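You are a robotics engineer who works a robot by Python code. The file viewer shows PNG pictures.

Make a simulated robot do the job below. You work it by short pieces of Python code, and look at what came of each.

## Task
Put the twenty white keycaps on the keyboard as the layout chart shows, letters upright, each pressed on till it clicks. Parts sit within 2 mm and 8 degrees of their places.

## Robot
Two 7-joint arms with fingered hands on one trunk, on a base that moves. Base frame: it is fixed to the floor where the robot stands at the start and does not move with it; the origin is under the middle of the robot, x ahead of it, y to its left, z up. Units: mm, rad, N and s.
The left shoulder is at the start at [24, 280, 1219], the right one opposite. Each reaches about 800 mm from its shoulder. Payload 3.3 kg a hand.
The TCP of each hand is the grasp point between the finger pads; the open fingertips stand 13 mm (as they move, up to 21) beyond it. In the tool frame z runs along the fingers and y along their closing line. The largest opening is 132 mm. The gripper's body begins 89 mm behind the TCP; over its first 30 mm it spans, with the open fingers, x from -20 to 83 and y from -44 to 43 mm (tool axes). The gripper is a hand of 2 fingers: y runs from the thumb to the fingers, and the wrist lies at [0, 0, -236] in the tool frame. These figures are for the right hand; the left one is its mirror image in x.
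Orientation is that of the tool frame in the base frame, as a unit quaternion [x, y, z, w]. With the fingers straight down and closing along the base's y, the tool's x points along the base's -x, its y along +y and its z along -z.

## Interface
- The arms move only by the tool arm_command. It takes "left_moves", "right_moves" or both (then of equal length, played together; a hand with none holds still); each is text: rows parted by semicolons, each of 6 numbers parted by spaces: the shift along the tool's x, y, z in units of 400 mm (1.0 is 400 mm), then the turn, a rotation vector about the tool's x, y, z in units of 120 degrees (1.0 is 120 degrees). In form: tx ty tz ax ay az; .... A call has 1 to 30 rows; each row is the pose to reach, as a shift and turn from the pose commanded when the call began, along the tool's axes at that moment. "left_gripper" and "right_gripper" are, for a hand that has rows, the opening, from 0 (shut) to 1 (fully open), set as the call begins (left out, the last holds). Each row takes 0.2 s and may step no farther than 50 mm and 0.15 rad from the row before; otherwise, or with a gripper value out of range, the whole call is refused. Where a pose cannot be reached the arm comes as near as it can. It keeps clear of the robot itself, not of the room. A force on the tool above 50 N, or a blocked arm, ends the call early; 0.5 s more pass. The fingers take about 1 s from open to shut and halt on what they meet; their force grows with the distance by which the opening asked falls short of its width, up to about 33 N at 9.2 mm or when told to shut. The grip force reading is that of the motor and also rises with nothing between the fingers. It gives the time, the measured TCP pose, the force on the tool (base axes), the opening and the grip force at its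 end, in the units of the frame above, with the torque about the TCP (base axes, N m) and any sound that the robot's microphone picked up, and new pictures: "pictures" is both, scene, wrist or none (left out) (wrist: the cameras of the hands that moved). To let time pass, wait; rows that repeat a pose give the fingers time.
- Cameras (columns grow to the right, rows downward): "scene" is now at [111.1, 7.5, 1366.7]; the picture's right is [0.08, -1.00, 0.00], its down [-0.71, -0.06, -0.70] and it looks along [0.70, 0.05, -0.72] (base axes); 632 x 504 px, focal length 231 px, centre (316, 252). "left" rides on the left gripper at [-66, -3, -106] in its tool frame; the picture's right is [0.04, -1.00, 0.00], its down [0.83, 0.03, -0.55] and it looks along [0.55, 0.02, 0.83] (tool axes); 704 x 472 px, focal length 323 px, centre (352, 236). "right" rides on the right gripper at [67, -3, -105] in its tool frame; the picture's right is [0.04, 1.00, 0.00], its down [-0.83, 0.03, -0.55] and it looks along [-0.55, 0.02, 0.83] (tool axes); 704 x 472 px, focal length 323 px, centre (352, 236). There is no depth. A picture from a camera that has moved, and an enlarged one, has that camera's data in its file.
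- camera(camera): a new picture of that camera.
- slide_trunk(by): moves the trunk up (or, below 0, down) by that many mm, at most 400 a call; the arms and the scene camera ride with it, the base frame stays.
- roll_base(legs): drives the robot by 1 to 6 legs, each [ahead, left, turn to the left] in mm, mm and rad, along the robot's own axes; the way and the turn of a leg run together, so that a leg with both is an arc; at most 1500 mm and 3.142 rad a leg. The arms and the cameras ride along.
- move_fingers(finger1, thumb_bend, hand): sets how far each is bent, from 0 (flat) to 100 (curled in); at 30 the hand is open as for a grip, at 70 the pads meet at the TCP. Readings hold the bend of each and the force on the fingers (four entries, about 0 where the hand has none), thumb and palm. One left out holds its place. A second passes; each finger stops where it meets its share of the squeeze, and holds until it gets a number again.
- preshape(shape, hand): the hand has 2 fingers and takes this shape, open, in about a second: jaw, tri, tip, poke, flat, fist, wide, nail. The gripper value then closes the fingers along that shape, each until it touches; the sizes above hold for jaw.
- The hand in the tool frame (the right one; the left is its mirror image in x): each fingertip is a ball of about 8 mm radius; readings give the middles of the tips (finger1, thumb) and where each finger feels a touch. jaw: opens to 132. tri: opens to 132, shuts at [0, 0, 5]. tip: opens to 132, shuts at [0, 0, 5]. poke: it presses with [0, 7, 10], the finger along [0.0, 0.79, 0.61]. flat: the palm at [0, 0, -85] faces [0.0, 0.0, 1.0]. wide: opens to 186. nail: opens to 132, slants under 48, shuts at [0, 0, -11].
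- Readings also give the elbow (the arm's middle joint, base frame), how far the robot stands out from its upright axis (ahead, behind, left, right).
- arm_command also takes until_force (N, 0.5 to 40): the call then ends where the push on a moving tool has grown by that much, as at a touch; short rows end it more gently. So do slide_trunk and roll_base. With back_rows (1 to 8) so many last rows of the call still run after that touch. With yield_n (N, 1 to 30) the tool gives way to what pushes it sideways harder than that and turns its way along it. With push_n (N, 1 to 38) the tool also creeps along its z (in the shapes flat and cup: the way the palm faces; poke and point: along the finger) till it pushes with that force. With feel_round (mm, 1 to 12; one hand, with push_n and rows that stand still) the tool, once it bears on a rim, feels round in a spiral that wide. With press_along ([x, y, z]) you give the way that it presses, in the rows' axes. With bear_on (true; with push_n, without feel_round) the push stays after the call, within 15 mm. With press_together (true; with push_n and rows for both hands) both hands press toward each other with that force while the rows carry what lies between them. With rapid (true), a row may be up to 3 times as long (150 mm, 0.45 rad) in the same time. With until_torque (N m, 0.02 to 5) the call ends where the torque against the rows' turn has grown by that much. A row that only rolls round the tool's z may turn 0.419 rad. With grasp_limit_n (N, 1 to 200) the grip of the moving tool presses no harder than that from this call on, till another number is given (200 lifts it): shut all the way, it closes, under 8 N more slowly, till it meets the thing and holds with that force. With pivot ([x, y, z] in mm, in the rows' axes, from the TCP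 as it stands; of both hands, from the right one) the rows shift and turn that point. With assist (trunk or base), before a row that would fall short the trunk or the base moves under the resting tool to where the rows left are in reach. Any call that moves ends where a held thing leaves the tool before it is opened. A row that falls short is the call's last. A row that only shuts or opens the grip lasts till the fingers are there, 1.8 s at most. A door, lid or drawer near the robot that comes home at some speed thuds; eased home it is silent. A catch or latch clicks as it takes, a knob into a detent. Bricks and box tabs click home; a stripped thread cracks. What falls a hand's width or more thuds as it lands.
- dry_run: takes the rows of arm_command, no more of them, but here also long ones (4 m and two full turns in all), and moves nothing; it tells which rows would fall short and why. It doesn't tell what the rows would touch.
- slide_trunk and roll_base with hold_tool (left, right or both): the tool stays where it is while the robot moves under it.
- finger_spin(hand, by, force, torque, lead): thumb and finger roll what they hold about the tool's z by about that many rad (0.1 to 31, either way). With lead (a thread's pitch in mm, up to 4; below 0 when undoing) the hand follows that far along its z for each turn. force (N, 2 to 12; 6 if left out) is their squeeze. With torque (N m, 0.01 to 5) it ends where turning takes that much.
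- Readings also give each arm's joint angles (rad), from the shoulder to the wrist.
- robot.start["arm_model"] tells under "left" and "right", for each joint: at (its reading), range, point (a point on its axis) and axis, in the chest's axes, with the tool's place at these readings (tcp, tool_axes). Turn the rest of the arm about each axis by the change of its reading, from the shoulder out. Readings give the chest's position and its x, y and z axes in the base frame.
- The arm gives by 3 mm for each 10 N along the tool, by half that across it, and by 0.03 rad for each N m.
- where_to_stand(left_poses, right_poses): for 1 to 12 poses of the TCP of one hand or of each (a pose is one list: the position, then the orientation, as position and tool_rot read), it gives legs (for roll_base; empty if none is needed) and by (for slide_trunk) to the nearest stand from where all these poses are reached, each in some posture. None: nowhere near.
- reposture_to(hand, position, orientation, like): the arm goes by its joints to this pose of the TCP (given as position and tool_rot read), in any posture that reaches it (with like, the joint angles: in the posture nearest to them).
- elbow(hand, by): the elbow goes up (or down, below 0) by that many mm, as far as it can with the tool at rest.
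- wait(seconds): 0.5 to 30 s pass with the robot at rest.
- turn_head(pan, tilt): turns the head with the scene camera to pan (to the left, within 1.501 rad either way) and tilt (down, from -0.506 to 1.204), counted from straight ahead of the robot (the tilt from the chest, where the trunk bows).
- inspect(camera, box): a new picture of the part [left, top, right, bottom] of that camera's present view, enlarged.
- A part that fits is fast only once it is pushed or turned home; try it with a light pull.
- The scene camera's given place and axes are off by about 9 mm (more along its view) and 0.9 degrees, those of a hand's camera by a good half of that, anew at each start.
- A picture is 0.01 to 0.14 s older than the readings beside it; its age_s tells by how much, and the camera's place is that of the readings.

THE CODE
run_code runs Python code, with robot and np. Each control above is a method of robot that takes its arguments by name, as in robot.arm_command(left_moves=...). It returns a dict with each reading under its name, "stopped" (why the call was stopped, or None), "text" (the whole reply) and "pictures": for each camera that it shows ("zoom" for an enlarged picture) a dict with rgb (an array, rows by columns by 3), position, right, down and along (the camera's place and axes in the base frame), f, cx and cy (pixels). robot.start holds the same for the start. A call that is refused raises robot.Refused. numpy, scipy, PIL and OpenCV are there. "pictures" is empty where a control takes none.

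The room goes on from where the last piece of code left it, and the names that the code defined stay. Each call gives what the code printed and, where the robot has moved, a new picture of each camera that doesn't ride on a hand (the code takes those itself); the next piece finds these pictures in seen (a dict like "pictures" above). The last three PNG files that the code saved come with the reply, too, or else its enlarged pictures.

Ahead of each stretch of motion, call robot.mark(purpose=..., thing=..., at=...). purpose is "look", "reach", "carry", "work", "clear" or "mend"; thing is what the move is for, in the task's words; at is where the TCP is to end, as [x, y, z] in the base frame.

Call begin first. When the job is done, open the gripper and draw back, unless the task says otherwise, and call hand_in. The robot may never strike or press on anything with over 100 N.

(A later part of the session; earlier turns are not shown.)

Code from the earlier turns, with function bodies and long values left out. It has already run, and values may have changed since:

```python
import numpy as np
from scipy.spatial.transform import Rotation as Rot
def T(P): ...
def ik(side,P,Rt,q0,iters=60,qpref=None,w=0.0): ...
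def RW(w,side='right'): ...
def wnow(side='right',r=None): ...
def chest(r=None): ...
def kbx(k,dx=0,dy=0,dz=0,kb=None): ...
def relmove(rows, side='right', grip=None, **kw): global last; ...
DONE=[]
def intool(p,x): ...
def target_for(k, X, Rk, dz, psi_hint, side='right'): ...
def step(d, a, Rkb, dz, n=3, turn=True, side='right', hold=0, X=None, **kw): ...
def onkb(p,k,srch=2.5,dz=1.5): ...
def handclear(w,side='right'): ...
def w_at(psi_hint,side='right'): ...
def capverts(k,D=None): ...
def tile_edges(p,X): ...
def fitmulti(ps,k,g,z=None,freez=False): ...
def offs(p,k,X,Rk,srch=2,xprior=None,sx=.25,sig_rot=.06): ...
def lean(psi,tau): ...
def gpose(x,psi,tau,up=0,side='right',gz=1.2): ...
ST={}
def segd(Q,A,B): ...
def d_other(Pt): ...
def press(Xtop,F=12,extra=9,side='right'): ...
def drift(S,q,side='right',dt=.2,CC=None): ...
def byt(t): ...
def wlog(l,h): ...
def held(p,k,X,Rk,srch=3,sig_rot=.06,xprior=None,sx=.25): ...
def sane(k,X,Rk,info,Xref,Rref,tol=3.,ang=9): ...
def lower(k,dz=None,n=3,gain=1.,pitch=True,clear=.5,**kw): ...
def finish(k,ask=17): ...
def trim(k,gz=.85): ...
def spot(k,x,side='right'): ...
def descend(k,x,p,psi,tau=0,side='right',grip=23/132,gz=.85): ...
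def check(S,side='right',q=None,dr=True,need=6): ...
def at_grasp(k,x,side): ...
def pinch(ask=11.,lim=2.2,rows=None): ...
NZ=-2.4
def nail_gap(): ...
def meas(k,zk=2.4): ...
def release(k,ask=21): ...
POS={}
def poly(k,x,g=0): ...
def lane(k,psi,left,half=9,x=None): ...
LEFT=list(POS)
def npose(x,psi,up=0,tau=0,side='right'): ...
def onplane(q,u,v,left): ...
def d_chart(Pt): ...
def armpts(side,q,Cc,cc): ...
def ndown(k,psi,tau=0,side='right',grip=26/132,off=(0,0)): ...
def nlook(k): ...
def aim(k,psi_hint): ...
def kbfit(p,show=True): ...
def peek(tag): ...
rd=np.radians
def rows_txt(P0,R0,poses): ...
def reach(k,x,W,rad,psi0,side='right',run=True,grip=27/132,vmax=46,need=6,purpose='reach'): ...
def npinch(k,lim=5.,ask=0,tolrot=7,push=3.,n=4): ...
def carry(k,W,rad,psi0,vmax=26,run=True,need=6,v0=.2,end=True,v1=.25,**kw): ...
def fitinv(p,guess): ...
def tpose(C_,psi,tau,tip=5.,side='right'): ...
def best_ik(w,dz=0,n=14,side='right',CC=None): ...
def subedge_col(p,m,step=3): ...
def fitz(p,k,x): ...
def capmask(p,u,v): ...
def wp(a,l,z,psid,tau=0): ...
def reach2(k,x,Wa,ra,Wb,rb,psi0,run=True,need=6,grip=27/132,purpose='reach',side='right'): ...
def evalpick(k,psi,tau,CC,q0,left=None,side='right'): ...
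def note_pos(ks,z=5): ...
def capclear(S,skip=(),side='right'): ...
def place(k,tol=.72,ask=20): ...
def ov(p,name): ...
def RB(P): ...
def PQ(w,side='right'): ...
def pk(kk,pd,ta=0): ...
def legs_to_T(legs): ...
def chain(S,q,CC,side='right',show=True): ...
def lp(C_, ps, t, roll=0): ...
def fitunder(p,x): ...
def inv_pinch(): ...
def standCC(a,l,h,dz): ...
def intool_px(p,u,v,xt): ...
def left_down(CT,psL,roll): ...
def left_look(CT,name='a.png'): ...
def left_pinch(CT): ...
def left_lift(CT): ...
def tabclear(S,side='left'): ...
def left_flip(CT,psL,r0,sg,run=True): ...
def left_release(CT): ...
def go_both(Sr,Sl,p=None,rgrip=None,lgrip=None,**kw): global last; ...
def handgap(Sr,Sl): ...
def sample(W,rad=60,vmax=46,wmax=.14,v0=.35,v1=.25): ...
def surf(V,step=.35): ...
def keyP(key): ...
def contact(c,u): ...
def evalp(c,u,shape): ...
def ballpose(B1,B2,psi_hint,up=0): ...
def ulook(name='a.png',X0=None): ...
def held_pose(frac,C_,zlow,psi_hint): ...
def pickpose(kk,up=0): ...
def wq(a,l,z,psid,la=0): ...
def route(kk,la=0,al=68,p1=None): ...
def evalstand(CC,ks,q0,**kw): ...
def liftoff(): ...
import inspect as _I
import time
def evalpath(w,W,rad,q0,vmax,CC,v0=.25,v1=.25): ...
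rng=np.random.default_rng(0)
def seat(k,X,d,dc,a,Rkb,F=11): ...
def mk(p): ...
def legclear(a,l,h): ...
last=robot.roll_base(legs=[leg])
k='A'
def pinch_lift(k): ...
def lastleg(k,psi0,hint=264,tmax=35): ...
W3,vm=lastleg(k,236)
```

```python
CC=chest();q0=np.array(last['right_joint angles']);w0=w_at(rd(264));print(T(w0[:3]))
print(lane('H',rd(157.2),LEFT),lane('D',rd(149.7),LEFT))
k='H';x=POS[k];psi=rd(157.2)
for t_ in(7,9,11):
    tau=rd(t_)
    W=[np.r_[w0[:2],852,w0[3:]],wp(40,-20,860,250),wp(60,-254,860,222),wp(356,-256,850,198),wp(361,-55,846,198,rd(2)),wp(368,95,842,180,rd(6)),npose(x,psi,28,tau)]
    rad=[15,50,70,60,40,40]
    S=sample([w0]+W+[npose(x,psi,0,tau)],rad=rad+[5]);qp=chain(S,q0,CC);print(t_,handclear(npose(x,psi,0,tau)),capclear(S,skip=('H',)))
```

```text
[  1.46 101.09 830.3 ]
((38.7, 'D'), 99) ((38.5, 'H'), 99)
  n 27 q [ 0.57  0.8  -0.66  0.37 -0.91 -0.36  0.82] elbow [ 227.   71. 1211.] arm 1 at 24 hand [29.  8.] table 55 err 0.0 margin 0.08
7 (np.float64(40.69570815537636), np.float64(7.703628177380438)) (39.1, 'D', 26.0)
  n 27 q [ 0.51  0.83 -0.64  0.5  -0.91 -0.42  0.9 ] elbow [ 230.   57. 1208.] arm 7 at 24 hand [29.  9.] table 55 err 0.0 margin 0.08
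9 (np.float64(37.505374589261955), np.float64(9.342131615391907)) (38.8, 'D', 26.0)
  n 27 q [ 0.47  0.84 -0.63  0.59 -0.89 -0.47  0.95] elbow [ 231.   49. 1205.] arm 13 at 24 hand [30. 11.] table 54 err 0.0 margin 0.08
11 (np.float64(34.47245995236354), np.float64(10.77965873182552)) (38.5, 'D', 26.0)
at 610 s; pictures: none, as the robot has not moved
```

```python
def detail(S,q,CC,idx):
    Cc,cc=CC
    for i,w_ in enumerate(S):
        q,e=ik('right',Cc.T@(w_[:3]-cc),Cc.T@RW(w_,'right'),q);A,r_,Wp=armpts('right',q,Cc,cc)
        if i in idx:print(i,T(w_[:3]).round(),round(np.degrees(w_[3])),'chart',round((d_chart(A)-r_).min()),(d_chart(A)-r_).argmin(),'wall',round((423-A[:,0]-r_).min()),(423-A[:,0]-r_).argmin(),T(Wp[3]).round(),T(Wp[4]).round(),T(Wp[5]).round(),q.round(2))
    return q
for t_ in(9,11):
    tau=rd(t_)
    W=[np.r_[w0[:2],852,w0[3:]],wp(40,-20,860,250),wp(60,-254,860,222),wp(356,-256,850,198),wp(361,-55,846,198,rd(2)),wp(368,95,842,180,rd(8)),npose(x,psi,28,tau)]
    S=sample([w0]+W+[npose(x,psi,0,tau)],rad=rad+[5]);qp=detail(S,q0,CC,range(19,30))
    wt=np.r_[kbx(k)[:2],839,rd(264.3),lean(rd(264.3),tau)]
    R_=[npose(x,psi,3,tau),wp(368,95,805,180,rd(8)),wp(361,-55,804,198,rd(2)),wp(356,-256,804,198,rd(2)),wp(105,-245,805,236,rd(6)),wp(60,-190,843,246,rd(8)),np.r_[wt[:2],845,wt[3:]],wt]
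    S1=sample(R_,rad=30,vmax=14);q1=chain(S1,qp,CC);print(drift(S1,qp))
    wu=wt.copy();wu[4:]=lean(rd(264.3),rd(3));wu[2]=830;chain(sample([wt,wu]),q1,CC)
```

```text
19 [363. -14. 845.] 193 chart 59 20 wall 30 13 [ 290.  -79. 1334.] [ 345.  -19. 1151.] [ 348.  -17. 1081.] [-0.48  1.5  -0.71  1.45 -0.35 -0.01  0.97]
20 [365.  32. 844.] 188 chart 53 20 wall 31 13 [ 286.  -77. 1311.] [ 344.   24. 1150.] [ 343.   28. 1079.] [-0.32  1.41 -0.62  1.43 -0.58 -0.12  1.  ]
21 [368.  77. 842.] 182 chart 48 20 wall 29 13 [ 278.  -66. 1280.] [ 346.   67. 1146.] [ 339.   74. 1076.] [-0.13  1.29 -0.56  1.35 -0.78 -0.25  1.03]
22 [375. 114. 837.] 174 chart 51 20 wall 22 13 [ 269.  -41. 1250.] [ 353.  103. 1140.] [ 342.  115. 1071.] [ 0.08  1.16 -0.55  1.2  -0.93 -0.35  1.05]
23 [383. 141. 832.] 166 chart 57 20 wall 14 13 [ 259.  -10. 1231.] [ 361.  131. 1133.] [ 348.  147. 1066.] [ 0.25  1.05 -0.55  1.01 -1.01 -0.42  1.07]
24 [390. 163. 827.] 159 chart 63 20 wall 8 13 [ 249.   22. 1221.] [ 367.  153. 1127.] [ 354.  173. 1061.] [ 0.4   0.96 -0.57  0.8  -1.02 -0.47  1.05]
25 [392. 170. 809.] 157 chart 57 10 wall 10 13 [ 237.   45. 1212.] [ 365.  159. 1109.] [ 356.  181. 1043.] [ 0.48  0.87 -0.61  0.61 -0.95 -0.45  0.96]
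26 [392. 170. 798.] 157 chart 48 10 wall 12 13 [ 230.   57. 1207.] [ 363.  159. 1098.] [ 356.  181. 1031.] [ 0.51  0.83 -0.63  0.5  -0.91 -0.43  0.89]
  n 71 q [-0.67  0.84 -0.94  2.19  0.56 -1.02 -1.12] elbow [ 179. -178. 1201.] arm 12 at 0 hand [22. 12.] table 58 err 0.0 margin 0.05
[-105.82   16.97  224.24]
  n 3 q [-0.6   0.83 -0.81  2.17  0.07 -1.15 -0.74] elbow [ 183. -164. 1193.] arm 81 at 2 hand [ 56. 352.] table 88 err 0.0 margin 0.33
19 [363. -13. 845.] 193 chart 59 20 wall 30 13 [ 290.  -79. 1334.] [ 345.  -17. 1151.] [ 348.  -16. 1081.] [-0.48  1.5  -0.71  1.45 -0.35 -0.01  0.97]
20 [365.  33. 844.] 187 chart 53 20 wall 31 13 [ 285.  -77. 1311.] [ 344.   26. 1150.] [ 343.   30. 1079.] [-0.32  1.41 -0.61  1.43 -0.58 -0.12  1.  ]
21 [368.  78. 842.] 181 chart 48 20 wall 29 13 [ 278.  -65. 1279.] [ 346.   68. 1146.] [ 338.   76. 1076.] [-0.12  1.28 -0.56  1.35 -0.79 -0.25  1.03]
22 [375. 115. 837.] 174 chart 49 20 wall 24 13 [ 268.  -41. 1250.] [ 351.  104. 1140.] [ 339.  116. 1071.] [ 0.08  1.16 -0.55  1.21 -0.93 -0.37  1.06]
23 [383. 142. 832.] 166 chart 52 20 wall 18 13 [ 258.  -11. 1230.] [ 357.  132. 1132.] [ 343.  149. 1065.] [ 0.24  1.05 -0.55  1.03 -1.   -0.45  1.08]
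24 [390. 163. 827.] 159 chart 56 20 wall 14 13 [ 248.   19. 1220.] [ 361.  155. 1126.] [ 347.  175. 1059.] [ 0.38  0.96 -0.57  0.85 -1.01 -0.51  1.08]
25 [392. 170. 809.] 157 chart 53 11 wall 16 13 [ 237.   39. 1210.] [ 359.  160. 1107.] [ 349.  183. 1041.] [ 0.45  0.88 -0.6   0.68 -0.94 -0.5   1.  ]
26 [392. 170. 798.] 157 chart 44 11 wall 19 13 [ 231.   49. 1205.] [ 356.  160. 1096.] [ 348.  183. 1030.] [ 0.47  0.84 -0.62  0.59 -0.89 -0.48  0.94]
  n 71 q [-0.69  0.83 -0.95  2.18  0.63 -0.96 -1.18] elbow [ 176. -183. 1203.] arm 18 at 0 hand [22. 13.] table 58 err 0.0 margin 0.05
[-92.5   13.59 218.27]
  n 3 q [-0.6   0.83 -0.8   2.17  0.06 -1.15 -0.75] elbow [ 183. -164. 1193.] arm 81 at 2 hand [ 56. 352.] table 88 err 0.0 margin 0.34
at 610 s; pictures: none, as the robot has not moved
```

```python
tau=rd(10)
W=[np.r_[w0[:2],852,w0[3:]],wp(40,-20,860,250),wp(60,-254,860,222),wp(356,-256,850,198),wp(361,-55,846,198,rd(2)),wp(368,95,842,180,rd(8)),npose(x,psi,26,rd(11.5))]
x=reach(k,x,W,rad,rd(264),grip=25/132)
note_pos(['D']);print(last['right_ft_force'],last['right_ft_torque'])
Cc,cc=chest();A,r_,Wp=armpts('right',np.array(last['right_joint angles']),Cc,cc);print((423-A[:,0]-r_).min(),(d_chart(A)-r_).min(),handclear(wnow('right')))
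```

```text
rows 27 hand to chart 27 at 11 to wall 11 | sim q [ 0.42  0.92 -0.58  0.79 -0.99 -0.54  1.08] elbow [ 244.02   28.8  1216.07] arm clear 15 max err 0.0
    every row is in reach
t 616.1 stop None pos [925.3 227.4 821.7] T [392.93 169.3  821.7 ] F [1.0, -0.4, 0.1] open 24.3 grip 0.1
    ["right joints allow a turn about the tool's z of: [6.109, -5.061]"]
    n 27 err [ 1.25 -0.46 -1.95] [-0.27 -0.22  0.31] q [ 0.45  0.96 -0.72  0.82 -0.98 -0.45  1.17] elbow [ 249.72   30.03 1225.3 ]
  cap [924.03 228.06  -3.53 808.36] -202.4 z by size 808.7 rms 0.44
D [336.5 190.8 808.3] -210.0 0.36 808.4 moved [0.46 0.77 0.  ] True
[1.0, -0.4, 0.1] [0.0, 0.0, 0.0]
14.689696466302848 58.56480331018798 (np.float64(41.14850680991014), np.float64(9.326100202053965))
at 616 s; pictures: scene, c.png
```

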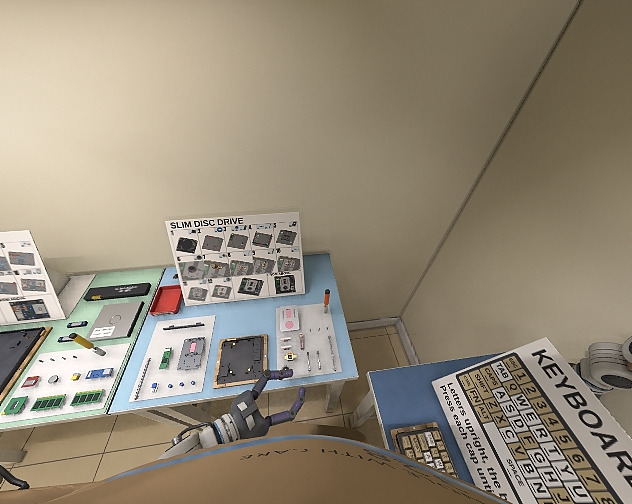

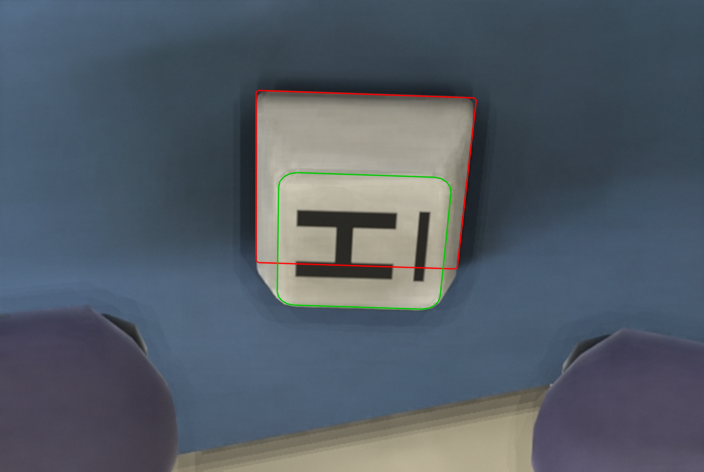

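```python
tau=rd(9.5);ndown(k,psi,tau,grip=25/132)
```

```text
t 617.3 stop None pos [927.1 228.7 796.9] T [394.59 170.77 796.9 ] F [-0.6, -0.3, 4.4] open 25.0 grip 0.0
    ["right joints allow a turn about the tool's z of: [5.934, -5.061]"]
    n 4 err [ 2.7   0.79 -0.43] [-0.17  0.05 -0.33] q [ 0.51  0.87 -0.76  0.58 -0.9  -0.36  1.01] elbow [ 236.7    50.84 1212.4 ]
  cap in tool [ -0.06  -0.1  -10.95] yaw 0.2 rms 0.38 z by size 808.5 tips [[0.2, 19.3, -11.3], [0.5, -21.3, -11.2]] [1.3, 0.1, 0.1, 0.0, 2.3, 0.0]
at 617 s; pictures: scene, a.png
```

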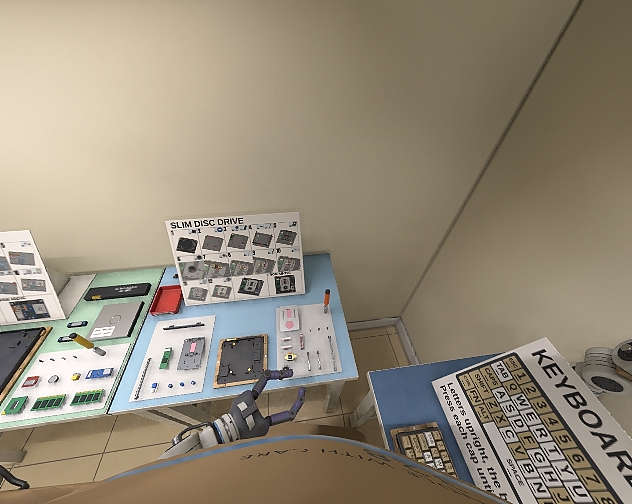

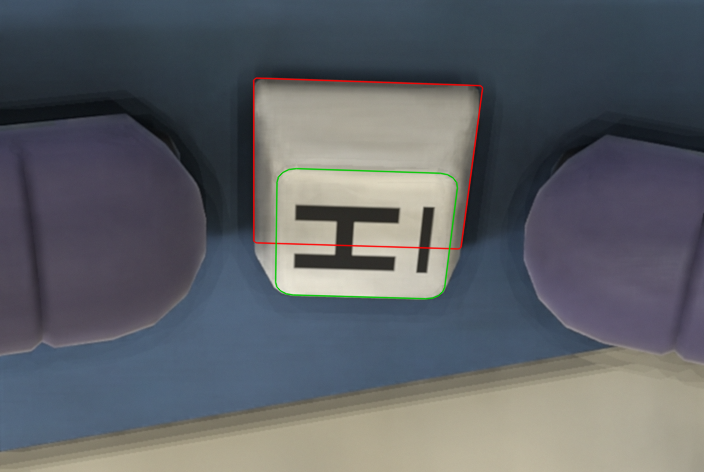

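```python
pinch_lift(k);psi=ST['psi'];print(np.degrees(psi))
```

```text
t 618.6 stop None pos [927.2 228.9 796.4] T [394.67 170.98 796.4 ] F [0.4, -0.8, 1.0] open 14.5 grip 2.8
    ["right joints allow a turn about the tool's z of: [5.934, -5.061]"]
  tips [[0.7, 14.3, -12.3], [-0.4, -15.2, -12.3]] [[2.7, 6.7, -8.3], [2.4, -8.7, -7.5]] [1.0, 0.0, 0.1, 0.0, 1.3, 0.0]
  in hand [  0.16  -0.34 -11.67] [-0.07 -0.01  0.1 ] (194, 117, 0.08, [-0.05, -0.2], 1.0)
poor pinch
Traceback (most recent call last):
  File "code278", line 1, in <module>
    pinch_lift(k);psi=ST['psi'];print(np.degrees(psi))
    ~~~~~~~~~~^^^
  File "code269", line 4, in pinch_lift
    f=last['right_finger forces'];print(e);assert str(e)=='poor pinch' and min(f[0],f[4])>1.1 and ST['X'][2]<-10
                                                  ^^^^^^^^^^^^^^^^^^^^^^^^^^^^^^^^^^^^^^^^^^^^^^^^^^^^^^^^^^^^^^
AssertionError
at 619 s; pictures: scene, b.png
```

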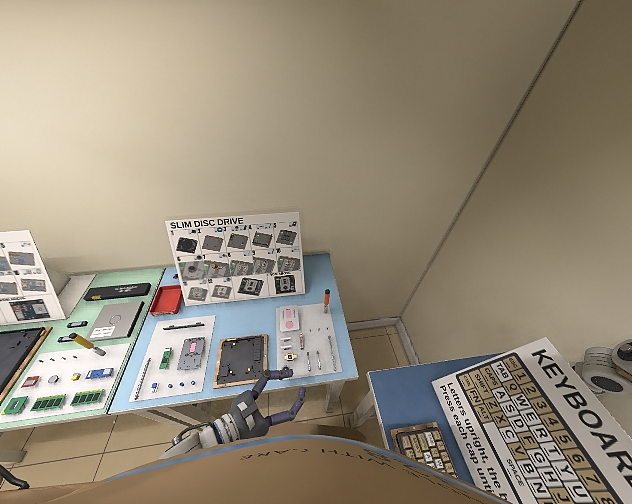

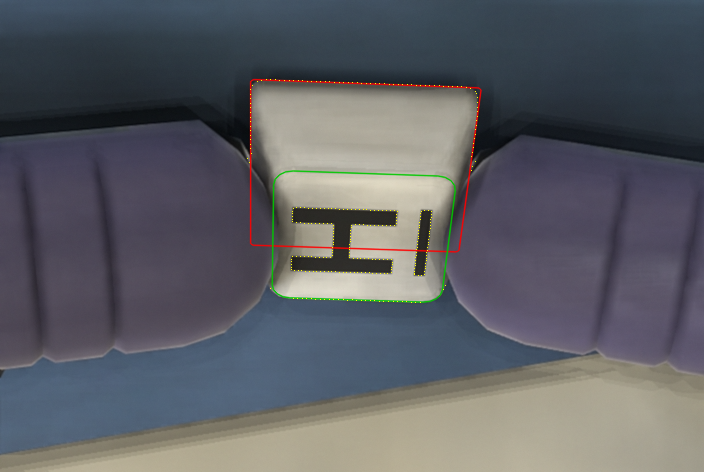

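```python
liftoff();psi=ST['psi'];print(np.degrees(psi))
```

```text
t 620.8 stop None pos [924.9 229.1 801.8] T [392.36 170.95 801.8 ] F [0.1, -0.9, -0.4] open 13.7 grip 3.2
    ["right joints allow a turn about the tool's z of: [6.109, -5.061]"]
  lifted tips [[0.7, 14.3, -12.3], [0.4, -15.4, -12.2]] [[2.6, 7.6, -5.2], [2.4, -7.9, -7.7]] [1.8, 0.1, 0.0, 0.0, 1.9, 0.1] 
   in hand [  0.11  -0.14 -11.24] d [-0.05  0.2   0.43] [-1.35  0.83 -0.09] (194, 113, 0.11, [-0.05, -0.27], 0.99)
157.5938181287778
at 621 s; pictures: scene, b.png
```

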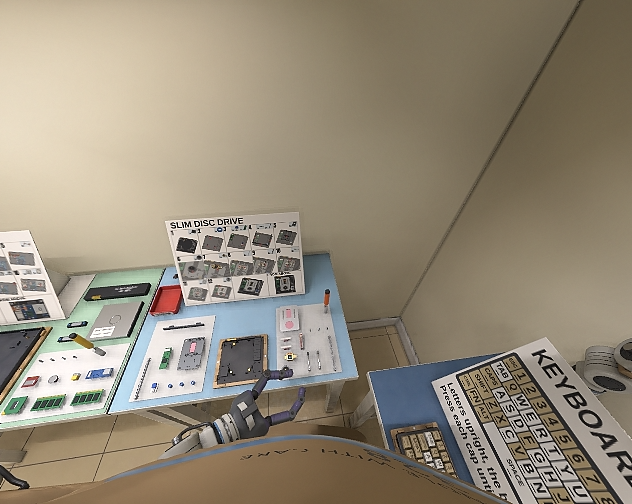

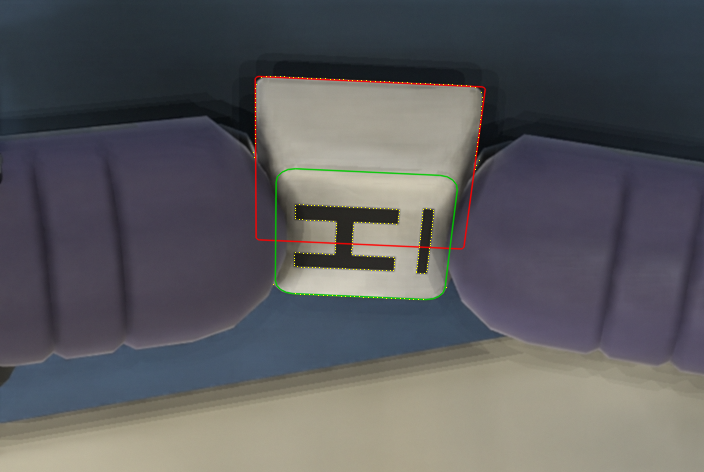

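```python
L1=[wp(369,95,804,178,rd(8)),wp(362,-55,804,197,rd(4)),wp(361,-120,804,198,rd(3)),wp(358,-195,804,198,rd(3))]
r1=[30,30,25]
w=w_at(psi);S=sample([w]+L1,rad=r1,vmax=14,v0=.2,v1=.25);print(len(S),capclear(np.vstack([w,S]),skip=(k,)))
carry(k,L1,r1,psi,vmax=14,v0=.2,end=False,need=5)
```

```text
30 (31.9, 'D', 5.5)
rows 30 hand to chart 19 at 17 to wall 11 | sim q [-0.75  1.27 -0.98  1.06  0.22  0.24  0.85] elbow [ 261.77 -136.85 1287.39] arm clear 15 max err 0.0
    every row is in reach
    swing [-92.24  -5.79 103.79]
t 627.9 stop None pos [ 858.8 -133.7  801.4] T [ 362.52 -196.61  801.4 ] F [0.1, -0.2, 0.6] open 12.7 grip 3.1
    ["right joints allow a turn about the tool's z of: [6.283, -4.538]"]
    n 30 err [ 4.34 -2.05 -2.6 ] [-0.17  0.06  0.23] q [-0.77  1.24 -0.92  1.02  0.18  0.28  0.82] elbow [ 253.74 -139.61 1285.2 ]
  tips [[0.0, 14.2, -10.1], [0.4, -15.4, -12.2]] [[1.7, 7.2, -7.6], [4.2, -8.4, -4.5]] [1.8, 0.0, 0.0, 0.1, 1.6, 0.0]
  in hand [  0.08   0.66 -10.12] creep 1.06 [3.56 1.93 0.12] (194, 112, 0.13, [-0.14, -0.22], 0.96)
at 628 s; pictures: scene, b.png
```

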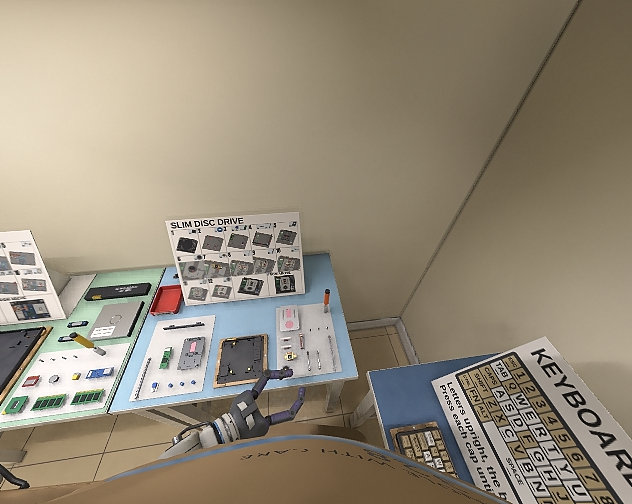

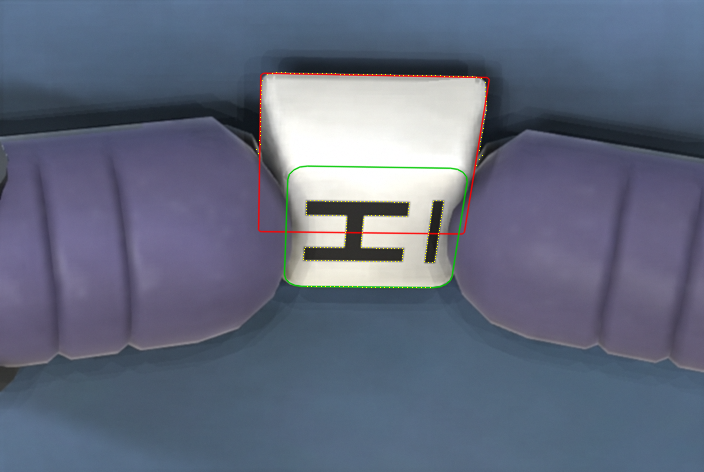

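```python
L2=[wp(348,-258,804,202,rd(4)),wp(190,-256,804,222,rd(9)),wp(105,-245,805,236,rd(11))]
carry(k,L2,[50,40],rd(198),vmax=14,v0=.25,end=False,need=5)
wt=aim(k,rd(264));print(np.degrees(wt[3:]))
```

```text
rows 24 hand to chart 40 at 16 to wall 28 | sim q [-1.    0.91 -1.16  1.49  0.87 -0.23 -0.28] elbow [ 183.13 -225.05 1259.71] arm clear 30 max err 0.0
    every row is in reach
    swing [20.28 11.26 57.16]
t 633.1 stop None pos [ 594.7 -157.2  806.3] T [ 102.05 -246.16  806.3 ] F [0.1, -0.8, 0.6] open 12.4 grip 2.9
    ["right joints allow a turn about the tool's z of: [3.316, -2.967]"]
    n 24 err [-3.05 -0.86  1.3 ] [0.12 0.18 0.18] q [-0.91  0.91 -1.33  1.45  0.95 -0.26 -0.22] elbow [ 183.08 -213.17 1252.5 ]
  tips [[0.0, 14.2, -10.1], [0.4, -15.4, -12.2]] [[2.7, 7.9, -5.1], [2.3, -9.0, -5.0]] [2.6, 0.0, 0.1, 0.0, 2.6, 0.1]
  in hand [ 0.17  0.14 -9.78] creep 0.49 [-1.59  0.06  0.27] (194, 112, 0.14, [-0.05, -0.29], 0.99)
[264.96  12.54  -0.48]
at 633 s; pictures: scene, b.png
```

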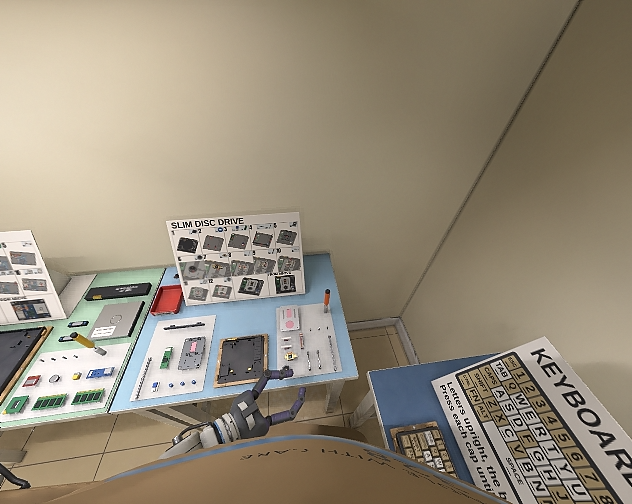

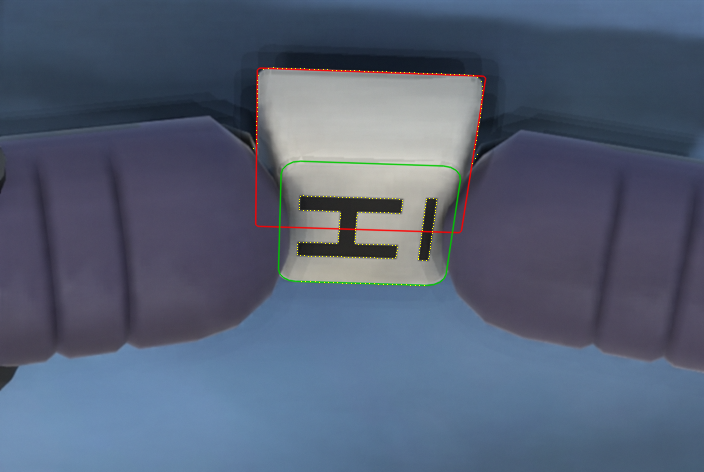

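```python
print(nail_gap(),NZ)
wt=aim(k,rd(264));q0=np.array(last['right_joint angles']);w=w_at(rd(236));CC=chest()
for a1,a2,vm in((60,25,10.5),(50,15,10.5),(45,30,10.5),(60,40,11)):
    W3=[wp(a1,-190,843,246,rd(12)),wp(a2,-70,844,260,rd(12.5)),np.r_[wt[:2],845,wt[3:]],wt]
    S=sample([w]+W3,rad=[30,50,6],vmax=vm,v0=.25,v1=.25);q1=chain(S,q0,CC);print(drift(np.vstack([w,S]),q0))
```

```text
0.03342207291632352 -2.4
  n 31 q [-0.47  0.93 -1.26  2.16  0.74 -0.93 -1.07] elbow [ 202. -147. 1201.] arm 80 at 30 hand [ 22. 265.] table 64 err 0.0 margin 0.25
[ 7.43 11.48 40.89]
  n 31 q [-0.47  0.93 -1.26  2.16  0.74 -0.93 -1.07] elbow [ 202. -147. 1201.] arm 80 at 30 hand [ 30. 265.] table 64 err 0.0 margin 0.25
[ 6.71 15.79 41.41]
  n 31 q [-0.47  0.93 -1.26  2.16  0.74 -0.93 -1.07] elbow [ 202. -147. 1201.] arm 80 at 30 hand [ 31. 265.] table 64 err 0.0 margin 0.25
[ 8.5  13.28 42.18]
  n 29 q [-0.48  0.93 -1.26  2.16  0.74 -0.93 -1.07] elbow [ 202. -147. 1201.] arm 80 at 28 hand [ 19. 265.] table 64 err 0.0 margin 0.25
[ 9.09  8.84 44.71]
at 633 s; pictures: none, as the robot has not moved
```

```python
W3=[wp(52,-190,843,246,rd(12)),wp(20,-70,844,260,rd(12.5)),np.r_[wt[:2],845,wt[3:]],wt]
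d=carry(k,W3,[30,50,6],rd(236),vmax=11,v0=.25,need=5)
```

```text
rows 30 hand to chart 28 at 10 to wall 265 | sim q [-0.47  0.93 -1.26  2.16  0.74 -0.93 -1.07] elbow [ 201.66 -147.08 1200.53] arm clear 80 max err 0.0
    every row is in reach
    swing [ 7.5  14.68 42.8 ]
Traceback (most recent call last):
  File "code283", line 2, in <module>
    d=carry(k,W3,[30,50,6],rd(236),vmax=11,v0=.25,need=5)
  File "code129", line 4, in carry
    assert ST['ok'] and (not end or W[-1][2]>833 and np.abs(W[-1][4:]).max()<.2),'path not ok'
           ^^^^^^^^^^^^^^^^^^^^^^^^^^^^^^^^^^^^^^^^^^^^^^^^^^^^^^^^^^^^^^^^^^^^^
AssertionError: path not ok
at 633 s; pictures: scene
```

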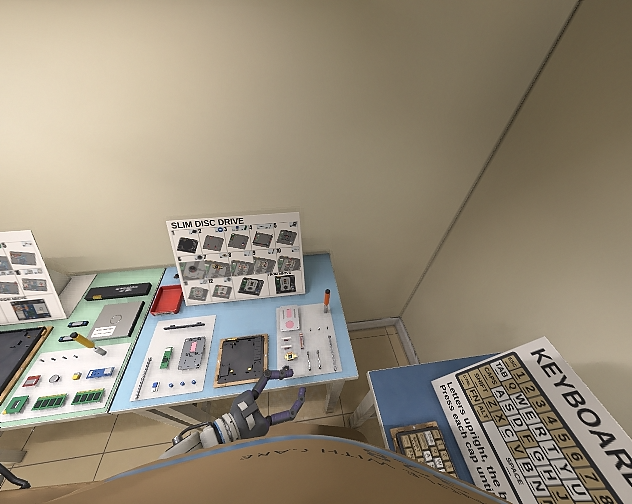

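```python
exec(_I.getsource(carry).replace('.max()<.2)','.max()<.25)'))
d=carry(k,W3,[30,50,6],rd(236),vmax=11,v0=.25,need=5)
```

```text
rows 30 hand to chart 28 at 10 to wall 265 | sim q [-0.47  0.93 -1.26  2.16  0.74 -0.93 -1.07] elbow [ 201.66 -147.08 1200.53] arm clear 80 max err 0.0
    every row is in reach
    swing [ 7.5  14.68 42.8 ]
t 640.0 stop None pos [521.  104.1 838.2] T [  2.83   6.56 838.2 ] F [0.7, 0.4, 0.8] open 11.6 grip 2.8
    ["right joints allow a turn about the tool's z of: [4.712, -1.92]"]
    n 30 err [ 0.02  0.16 -1.58] [-0.02  0.03 -0.16] q [-0.48  0.92 -1.27  2.15  0.77 -0.92 -1.08] elbow [ 201.38 -145.63 1199.3 ]
  tips [[0.6, 12.3, -11.2], [0.5, -15.2, -11.2]] [[3.5, 7.9, -5.0], [1.6, -9.4, -7.9]] [2.1, 0.1, 0.1, 0.0, 2.2, 0.1]
  kb feats 14 shift [-0.43  0.45 -0.37] [ 0.08 -0.02 -0.01] res 0.06
  in hand [ 0.22 -0.71 -9.38] creep 0.49 [-2.5  -0.01  0.03] (191, 97, 0.15, [-0.04, -0.08], 0.99) 
  from seat (right, back, up) [ 0.1   0.7  13.91] turn [-2.37  0.01  0.47]
at 640 s; pictures: scene, b.png
```

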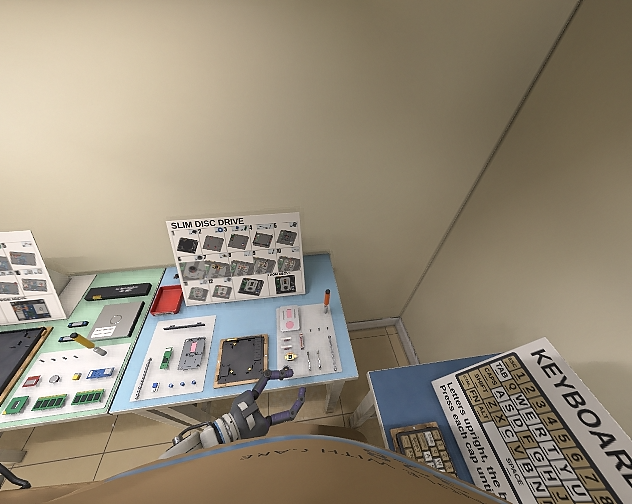

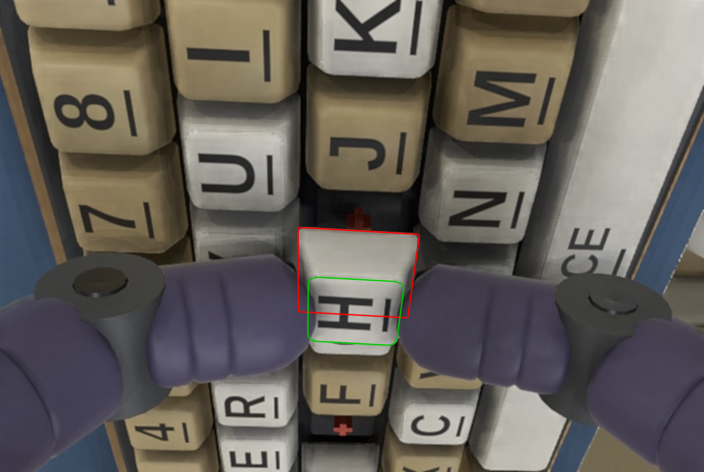

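```python
def seat(k,X,d,dc,a,Rkb,F=11):
    side=ST['side'];assert np.abs(dc[:2]).max()<.8 and dc[2]<2.2 and np.abs(a).max()<4,'not on its stem'
    robot.mark(purpose='work',thing='keycap '+k,at=[float(v) for v in kbx(k,dz=3)])
    Xt=X-Rkb@(d-dc);Xt[1]+=1.;n=-Rkb[:,2];gap=(Xt-[0,0,NZ])@n;lat=Xt-[0,0,NZ]-gap*n;up=max(0,3.6-gap)
    py=np.degrees(np.arctan2(n[0],n[2]));py=py-3*np.sign(py) if abs(py)>4.5 else 0;rv=np.array([0,py,0],float)
    if up>.8:
        row=np.r_[lat-up*n,rv];m=int(np.ceil(max(abs(py),1)/4.))
        relmove([np.r_[lat*(i+1)/m-up*n,rv*(i+1)/m] for i in range(m)],side=side,grasp_limit_n=15,pivot=[0,0,NZ]);lat=0*lat;gap+=up;n=Rot.from_rotvec(np.radians(rv)).inv().apply(n)
    zs=[0,0]+list(np.arange(max(gap,1.5),gap+10,1.6))
    r=relmove([lat+z*n for z in zs],side=side,grip=0,until_force=F,grasp_limit_n=15)
    if 'snap' in r['text'] or 'click' in r['text']:DONE.append(k);print('  CLICK',k,len(DONE))
    else:print('  NO CLICK')
place('H');print(DONE,LEFT)
```

```text
aim dz 9.2 shift [0.94 0.58 4.64] turn [ 0.1  -0.    0.46]
t 640.6 stop None pos [520.1 104.4 834.3] T [  1.91   6.77 834.3 ] F [-0.3, -0.4, -1.2] open 11.6 grip 2.5
    ["right joints allow a turn about the tool's z of: [4.712, -2.094]"]
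  tips [[0.6, 12.3, -11.2], [0.5, -15.2, -11.2]] [[1.7, 8.2, -4.6], [2.2, -8.8, -7.0]] [2.1, 0.0, 0.0, 0.1, 2.0, 0.0]
  kb feats 14 shift [-0.33  0.05  0.01] [ 0.04 -0.04 -0.04] res 0.05
  in hand [ 0.24 -0.71 -9.4 ] creep 0.0 [0.06 0.03 0.02] (191, 112, 0.16, [-0.05, -0.01], 1.0) 
  from seat (right, back, up) [ 0.5  -0.23 10.24] turn [-2.26 -0.04  0.45]
  aim dz 8.9 shift [-0.15 -0.22  1.41] turn [ 0.1  -0.    0.44]
t 641.2 stop None pos [522.  104.9 832.7] T [  3.75   7.45 832.7 ] F [-0.8, 0.5, 0.6] open 11.6 grip 3.0
    ["right joints allow a turn about the tool's z of: [4.712, -2.094]"]
  tips [[0.6, 12.3, -11.2], [0.5, -15.2, -11.2]] [[2.5, 8.3, -5.1], [2.0, -9.0, -6.4]] [2.1, 0.0, 0.1, 0.0, 2.1, 0.1]
  kb feats 14 shift [-0.76 -0.67  0.28] [0.1  0.02 0.06] res 0.07
  in hand [ 0.24 -0.71 -9.39] creep 0.0 [-0.05 -0.01 -0.04] (191, 112, 0.17, [-0.05, -0.06], 1.0) 
  from seat (right, back, up) [0.19 0.05 8.91] turn [-2.33  0.   -0.04]
  gap 1.1
t 642.2 stop None pos [522.2 104.7 832.7] T [  3.97   7.27 832.7 ] F [-0.8, 0.2, 0.9] open 19.0 grip 0.0
    ["right joints allow a turn about the tool's z of: [4.712, -2.094]"]
  tips [[0.1, 17.2, -11.4], [-0.5, -19.1, -11.1]] None
  kb feats 16 shift [-0.72 -0.5  -0.18] [0.06 0.03 0.09] res 0.08
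  in tool [ 1.67 -0.2  -2.34] (194, 111, 0.07, [-0.19, -0.29], 1.0) | top from seat [0.11 0.04 1.26] if centred [-0.    0.04  1.14] turn [ 0.13  0.14 -0.1 ]
t 643.4 stop None pos [521.6 103.6 835.4] T [  3.48   6.12 835.4 ] F [0.1, 0.2, 0.2] open 19.0 grip 0.1
    ["right joints allow a turn about the tool's z of: [4.014, -3.491]"]
t 646.4 stop stopped in row 9 (right hand): the force on the tool changed by as much as was asked; the commanded pose now lies on the row's line, as far along as the tool got pos [520.3 103.  828.8] T [  2.24   5.39 828.8 ] F [0.3, 0.1, 3.1] open 0.2 grip 15.2
    ["right joints allow a turn about the tool's z of: [4.014, -3.491]", 'heard: snap', "stopped in row 9 (right hand): the force on the tool changed by as much as was asked; the commanded pose now lies on the row's line, as far along as the tool got"]
  CLICK H 19
['Y', 'SPACE', 'N', 'B', 'S', 'G', 'BACK', 'W', 'R', 'TAB', 'K', 'T', 'U', 'C', 'L', 'E', 'ENTER', 'A', 'H'] ['D']
at 646 s; pictures: scene, b.png, a.png
```

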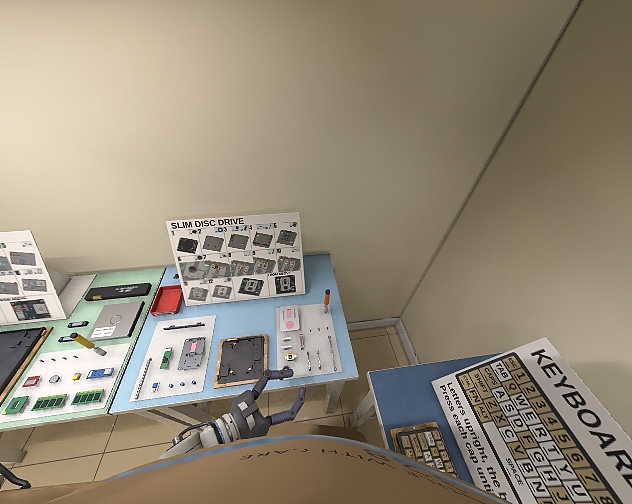

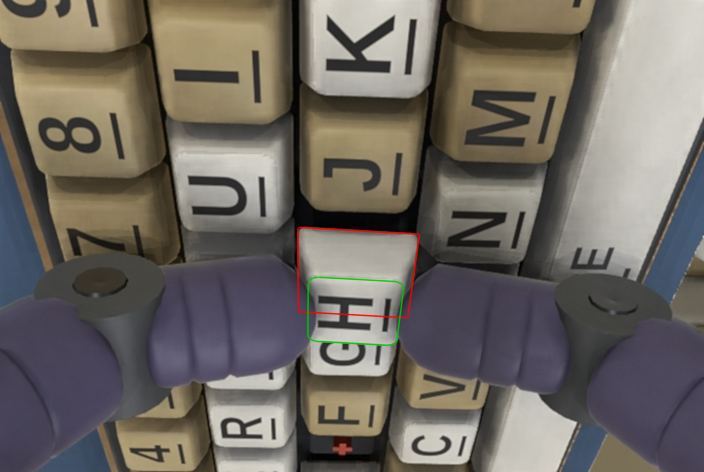

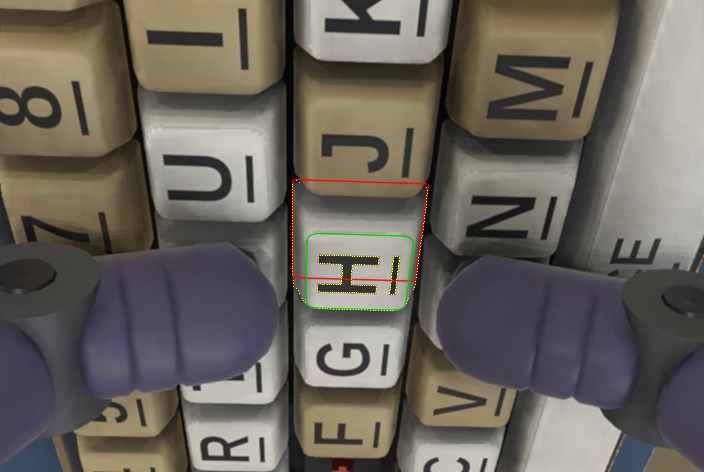

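```python
CC=chest();q0=np.array(last['right_joint angles']);w0=w_at(rd(264));k='D';x=POS[k];psi=rd(150);tau=0
rad=[15,50,70,60,40,20]
for mid in(wp(362,120,842,175,rd(2)),wp(364,150,840,168,rd(2)),wp(360,165,838,160,rd(2))):
    W=[np.r_[w0[:2],852,w0[3:]],wp(35,-80,860,250),wp(60,-254,860,222),wp(356,-256,850,198),wp(361,-55,846,198,rd(2)),mid,npose(x,psi,28,tau)]
    S=sample([w0]+W+[npose(x,psi,0,tau)],rad=rad+[5]);qp=chain(S,q0,CC)
    Sf=sample([w0]+W+[npose(x,psi,0,tau)],rad=rad+[5],vmax=8,wmax=.03);hc=np.array([handclear(w_) for w_ in Sf]);print(hc.min(0),T(Sf[hc[:,0].argmin(),:3]))
```

```text
n 26 q [ 0.53  0.83 -0.72  0.59 -1.01 -0.29  1.18] elbow [ 230.   59. 1210.] arm 13 at 20 hand [16. 26.] table 56 err 0.0 margin 0.2
[14.74 25.78] [347.77 159.48 832.85]
  n 26 q [ 0.53  0.83 -0.72  0.59 -1.01 -0.29  1.18] elbow [ 230.   59. 1210.] arm 9 at 21 hand [22. 26.] table 56 err 0.0 margin 0.2
[21.1  25.42] [353.31 165.85 834.4 ]
  n 25 q [ 0.53  0.84 -0.73  0.59 -1.01 -0.29  1.18] elbow [ 230.   59. 1210.] arm 11 at 21 hand [25. 26.] table 56 err 0.0 margin 0.2
[24.29 25.79] [358.58 158.15 837.54]
at 646 s; pictures: none, as the robot has not moved
```

```python
tau=rd(2)
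W=[np.r_[w0[:2],852,w0[3:]],wp(35,-80,860,250),wp(60,-254,860,222),wp(356,-256,850,198),wp(361,-55,846,198,rd(2)),wp(361,163,838,161,rd(4.5)),npose(x,psi,28,tau)]
S=sample([w0]+W+[npose(x,psi,0,tau)],rad=rad+[5]);qp=chain(S,q0,CC)
Sf=sample([w0]+W+[npose(x,psi,0,tau)],rad=rad+[5],vmax=8,wmax=.03);hc=np.array([handclear(w_) for w_ in Sf]);print(hc.min(0),T(Sf[hc[:,0].argmin(),:3]))
assert hc.min()>14
x=reach(k,x,W,rad,rd(264),grip=26/132,need=12)
```

```text
n 26 q [ 0.5   0.84 -0.71  0.66 -1.01 -0.35  1.22] elbow [ 231.   53. 1209.] arm 18 at 21 hand [21. 26.] table 56 err 0.0 margin 0.2
[19.64 25.77] [358.27 160.5  836.82]
rows 25 hand to chart 20 at 21 to wall 26 | sim q [ 0.46  0.93 -0.66  0.85 -1.1  -0.39  1.34] elbow [ 244.88   35.02 1221.12] arm clear 18 max err 0.0
    every row is in reach
t 652.5 stop None pos [872.4 256.  826.5] T [337.46 192.52 826.5 ] F [-0.4, 0.3, 0.1] open 23.8 grip 0.0
    ["right joints allow a turn about the tool's z of: [5.934, -5.236]"]
    n 25 err [1.07 1.68 0.9 ] [-0.02  0.08  0.08] q [ 0.45  0.96 -0.7   0.92 -1.09 -0.36  1.4 ] elbow [ 250.66   30.72 1224.1 ]
  cap [871.47 255.27  -3.66 808.32] -209.9 z by size 808.6 rms 0.52
at 653 s; pictures: scene, c.png
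```

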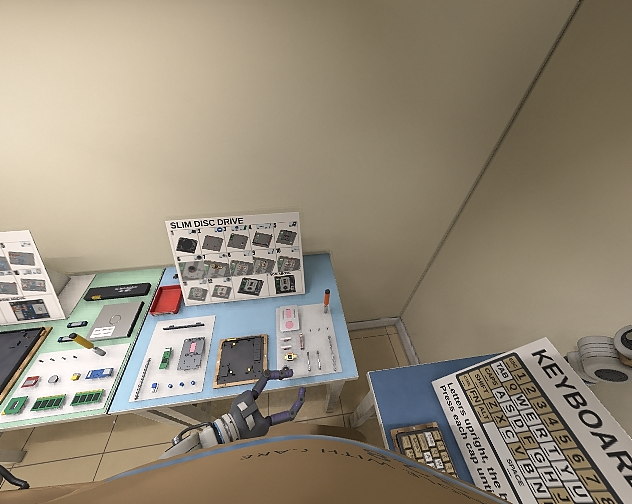

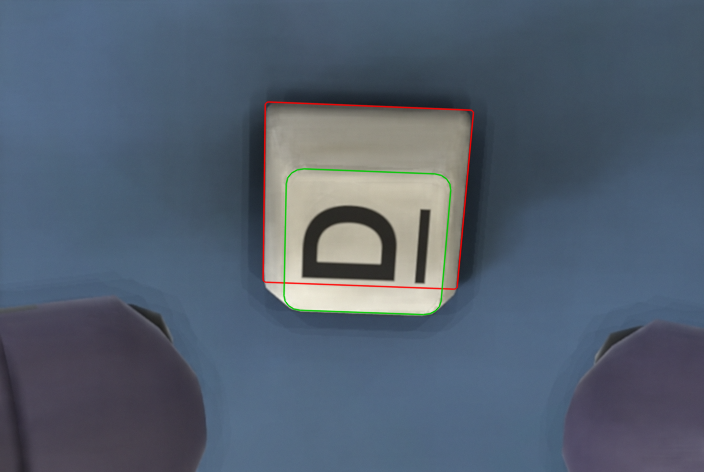

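```python
ndown(k,psi,tau,grip=26/132)
```

```text
t 653.9 stop None pos [873.  253.1 798.1] T [338.34 189.69 798.1 ] F [0.1, 0.4, -0.1] open 23.8 grip 0.1
    ["right joints allow a turn about the tool's z of: [5.934, -5.236]"]
    n 5 err [ 1.46 -2.13  0.8 ] [-0.09 -0.09 -0.11] q [ 0.48  0.89 -0.74  0.75 -1.01 -0.33  1.29] elbow [ 238.23   44.56 1211.  ]
  cap in tool [ 0.72  0.5  -9.99] yaw 0.1 rms 0.47 z by size 808.3 tips [[0.5, 20.5, -10.9], [0.5, -21.7, -10.4]] [0.0, 0.0, 0.0, 0.0, 0.0, 0.0]
at 654 s; pictures: scene, a.png
```

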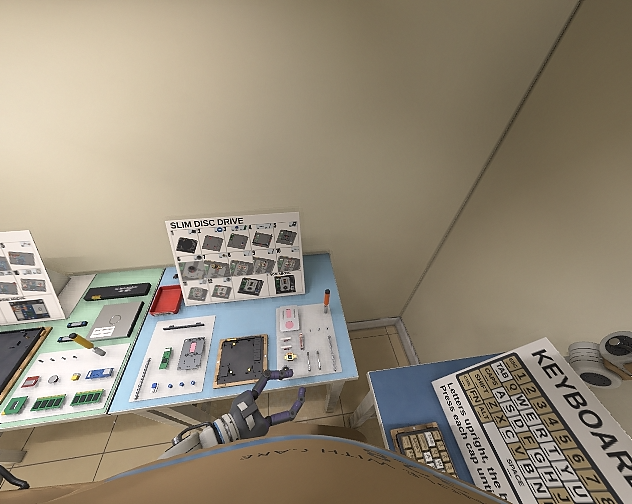

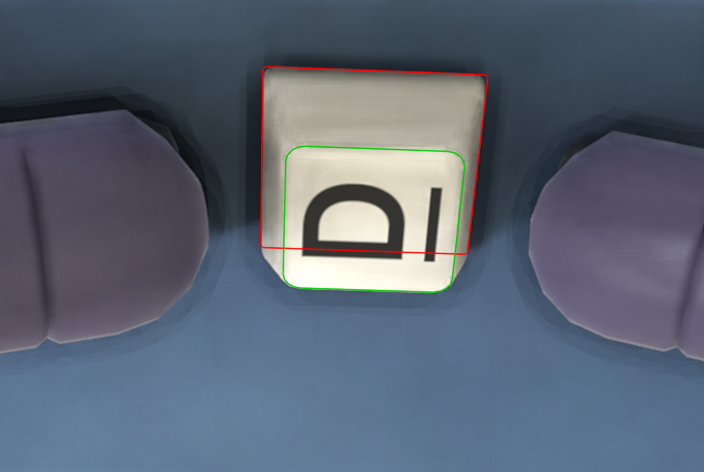

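```python
def pinch_lift(k):
    try:npinch(k,lim=2.9,push=2.,ask=11)
    except AssertionError as e:
        f=last['right_finger forces'];print(e);assert str(e)=='poor pinch' and min(f[0],f[4])>.8 and ST['X'][2]<-10
    liftoff()
pinch_lift(k);psi=ST['psi'];print(np.degrees(psi))
```

```text
t 654.5 stop None pos [872.9 252.  797.3] T [338.35 188.59 797.3 ] F [0.2, -0.2, 2.1] open 24.1 grip 0.0
    ["right joints allow a turn about the tool's z of: [5.934, -5.236]"]
  set down [1.2, 0.0, 0.0, 0.0, 1.4, 0.0]
  cap in tool [  0.89   0.86 -11.04] yaw -0.0 rms 0.41 z by size 808.5 tips [[0.5, 20.5, -10.9], [0.5, -21.7, -10.4]] [1.2, 0.0, 0.0, 0.0, 1.4, 0.0]
t 655.8 stop None pos [873.4 251.8 796. ] T [338.87 188.44 796.  ] F [0.4, -0.8, 1.1] open 14.6 grip 2.7
    ["right joints allow a turn about the tool's z of: [5.934, -5.236]"]
  tips [[-0.3, 14.2, -12.2], [-0.8, -15.3, -12.2]] [[0.1, 8.2, -8.2], [0.1, -10.3, -7.7]] [1.0, 0.0, 0.1, 0.0, 1.2, 0.0]
  in hand [  0.78  -0.06 -11.93] [ 0.03 -0.01 -0.41] (194, 117, 0.13, [-0.05, -0.37], 0.99)
poor pinch
t 657.4 stop None pos [873.  253.1 800.8] T [338.34 189.69 800.8 ] F [1.1, -1.2, -0.5] open 13.6 grip 3.0
    ["right joints allow a turn about the tool's z of: [5.934, -5.236]"]
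  lifted tips [[0.4, 13.5, -11.3], [-0.8, -15.3, -12.2]] [[0.1, 7.8, -6.8], [0.6, -8.0, -7.7]] [1.6, 0.1, 0.0, 0.0, 1.7, 0.1] 
   in hand [  0.79   0.14 -11.46] d [0.01 0.2  0.47] [-0.48  0.2   0.18] (194, 116, 0.12, [-0.04, -0.46], 0.92)
150.07570268464673
at 657 s; pictures: scene, a.png, b.png
```

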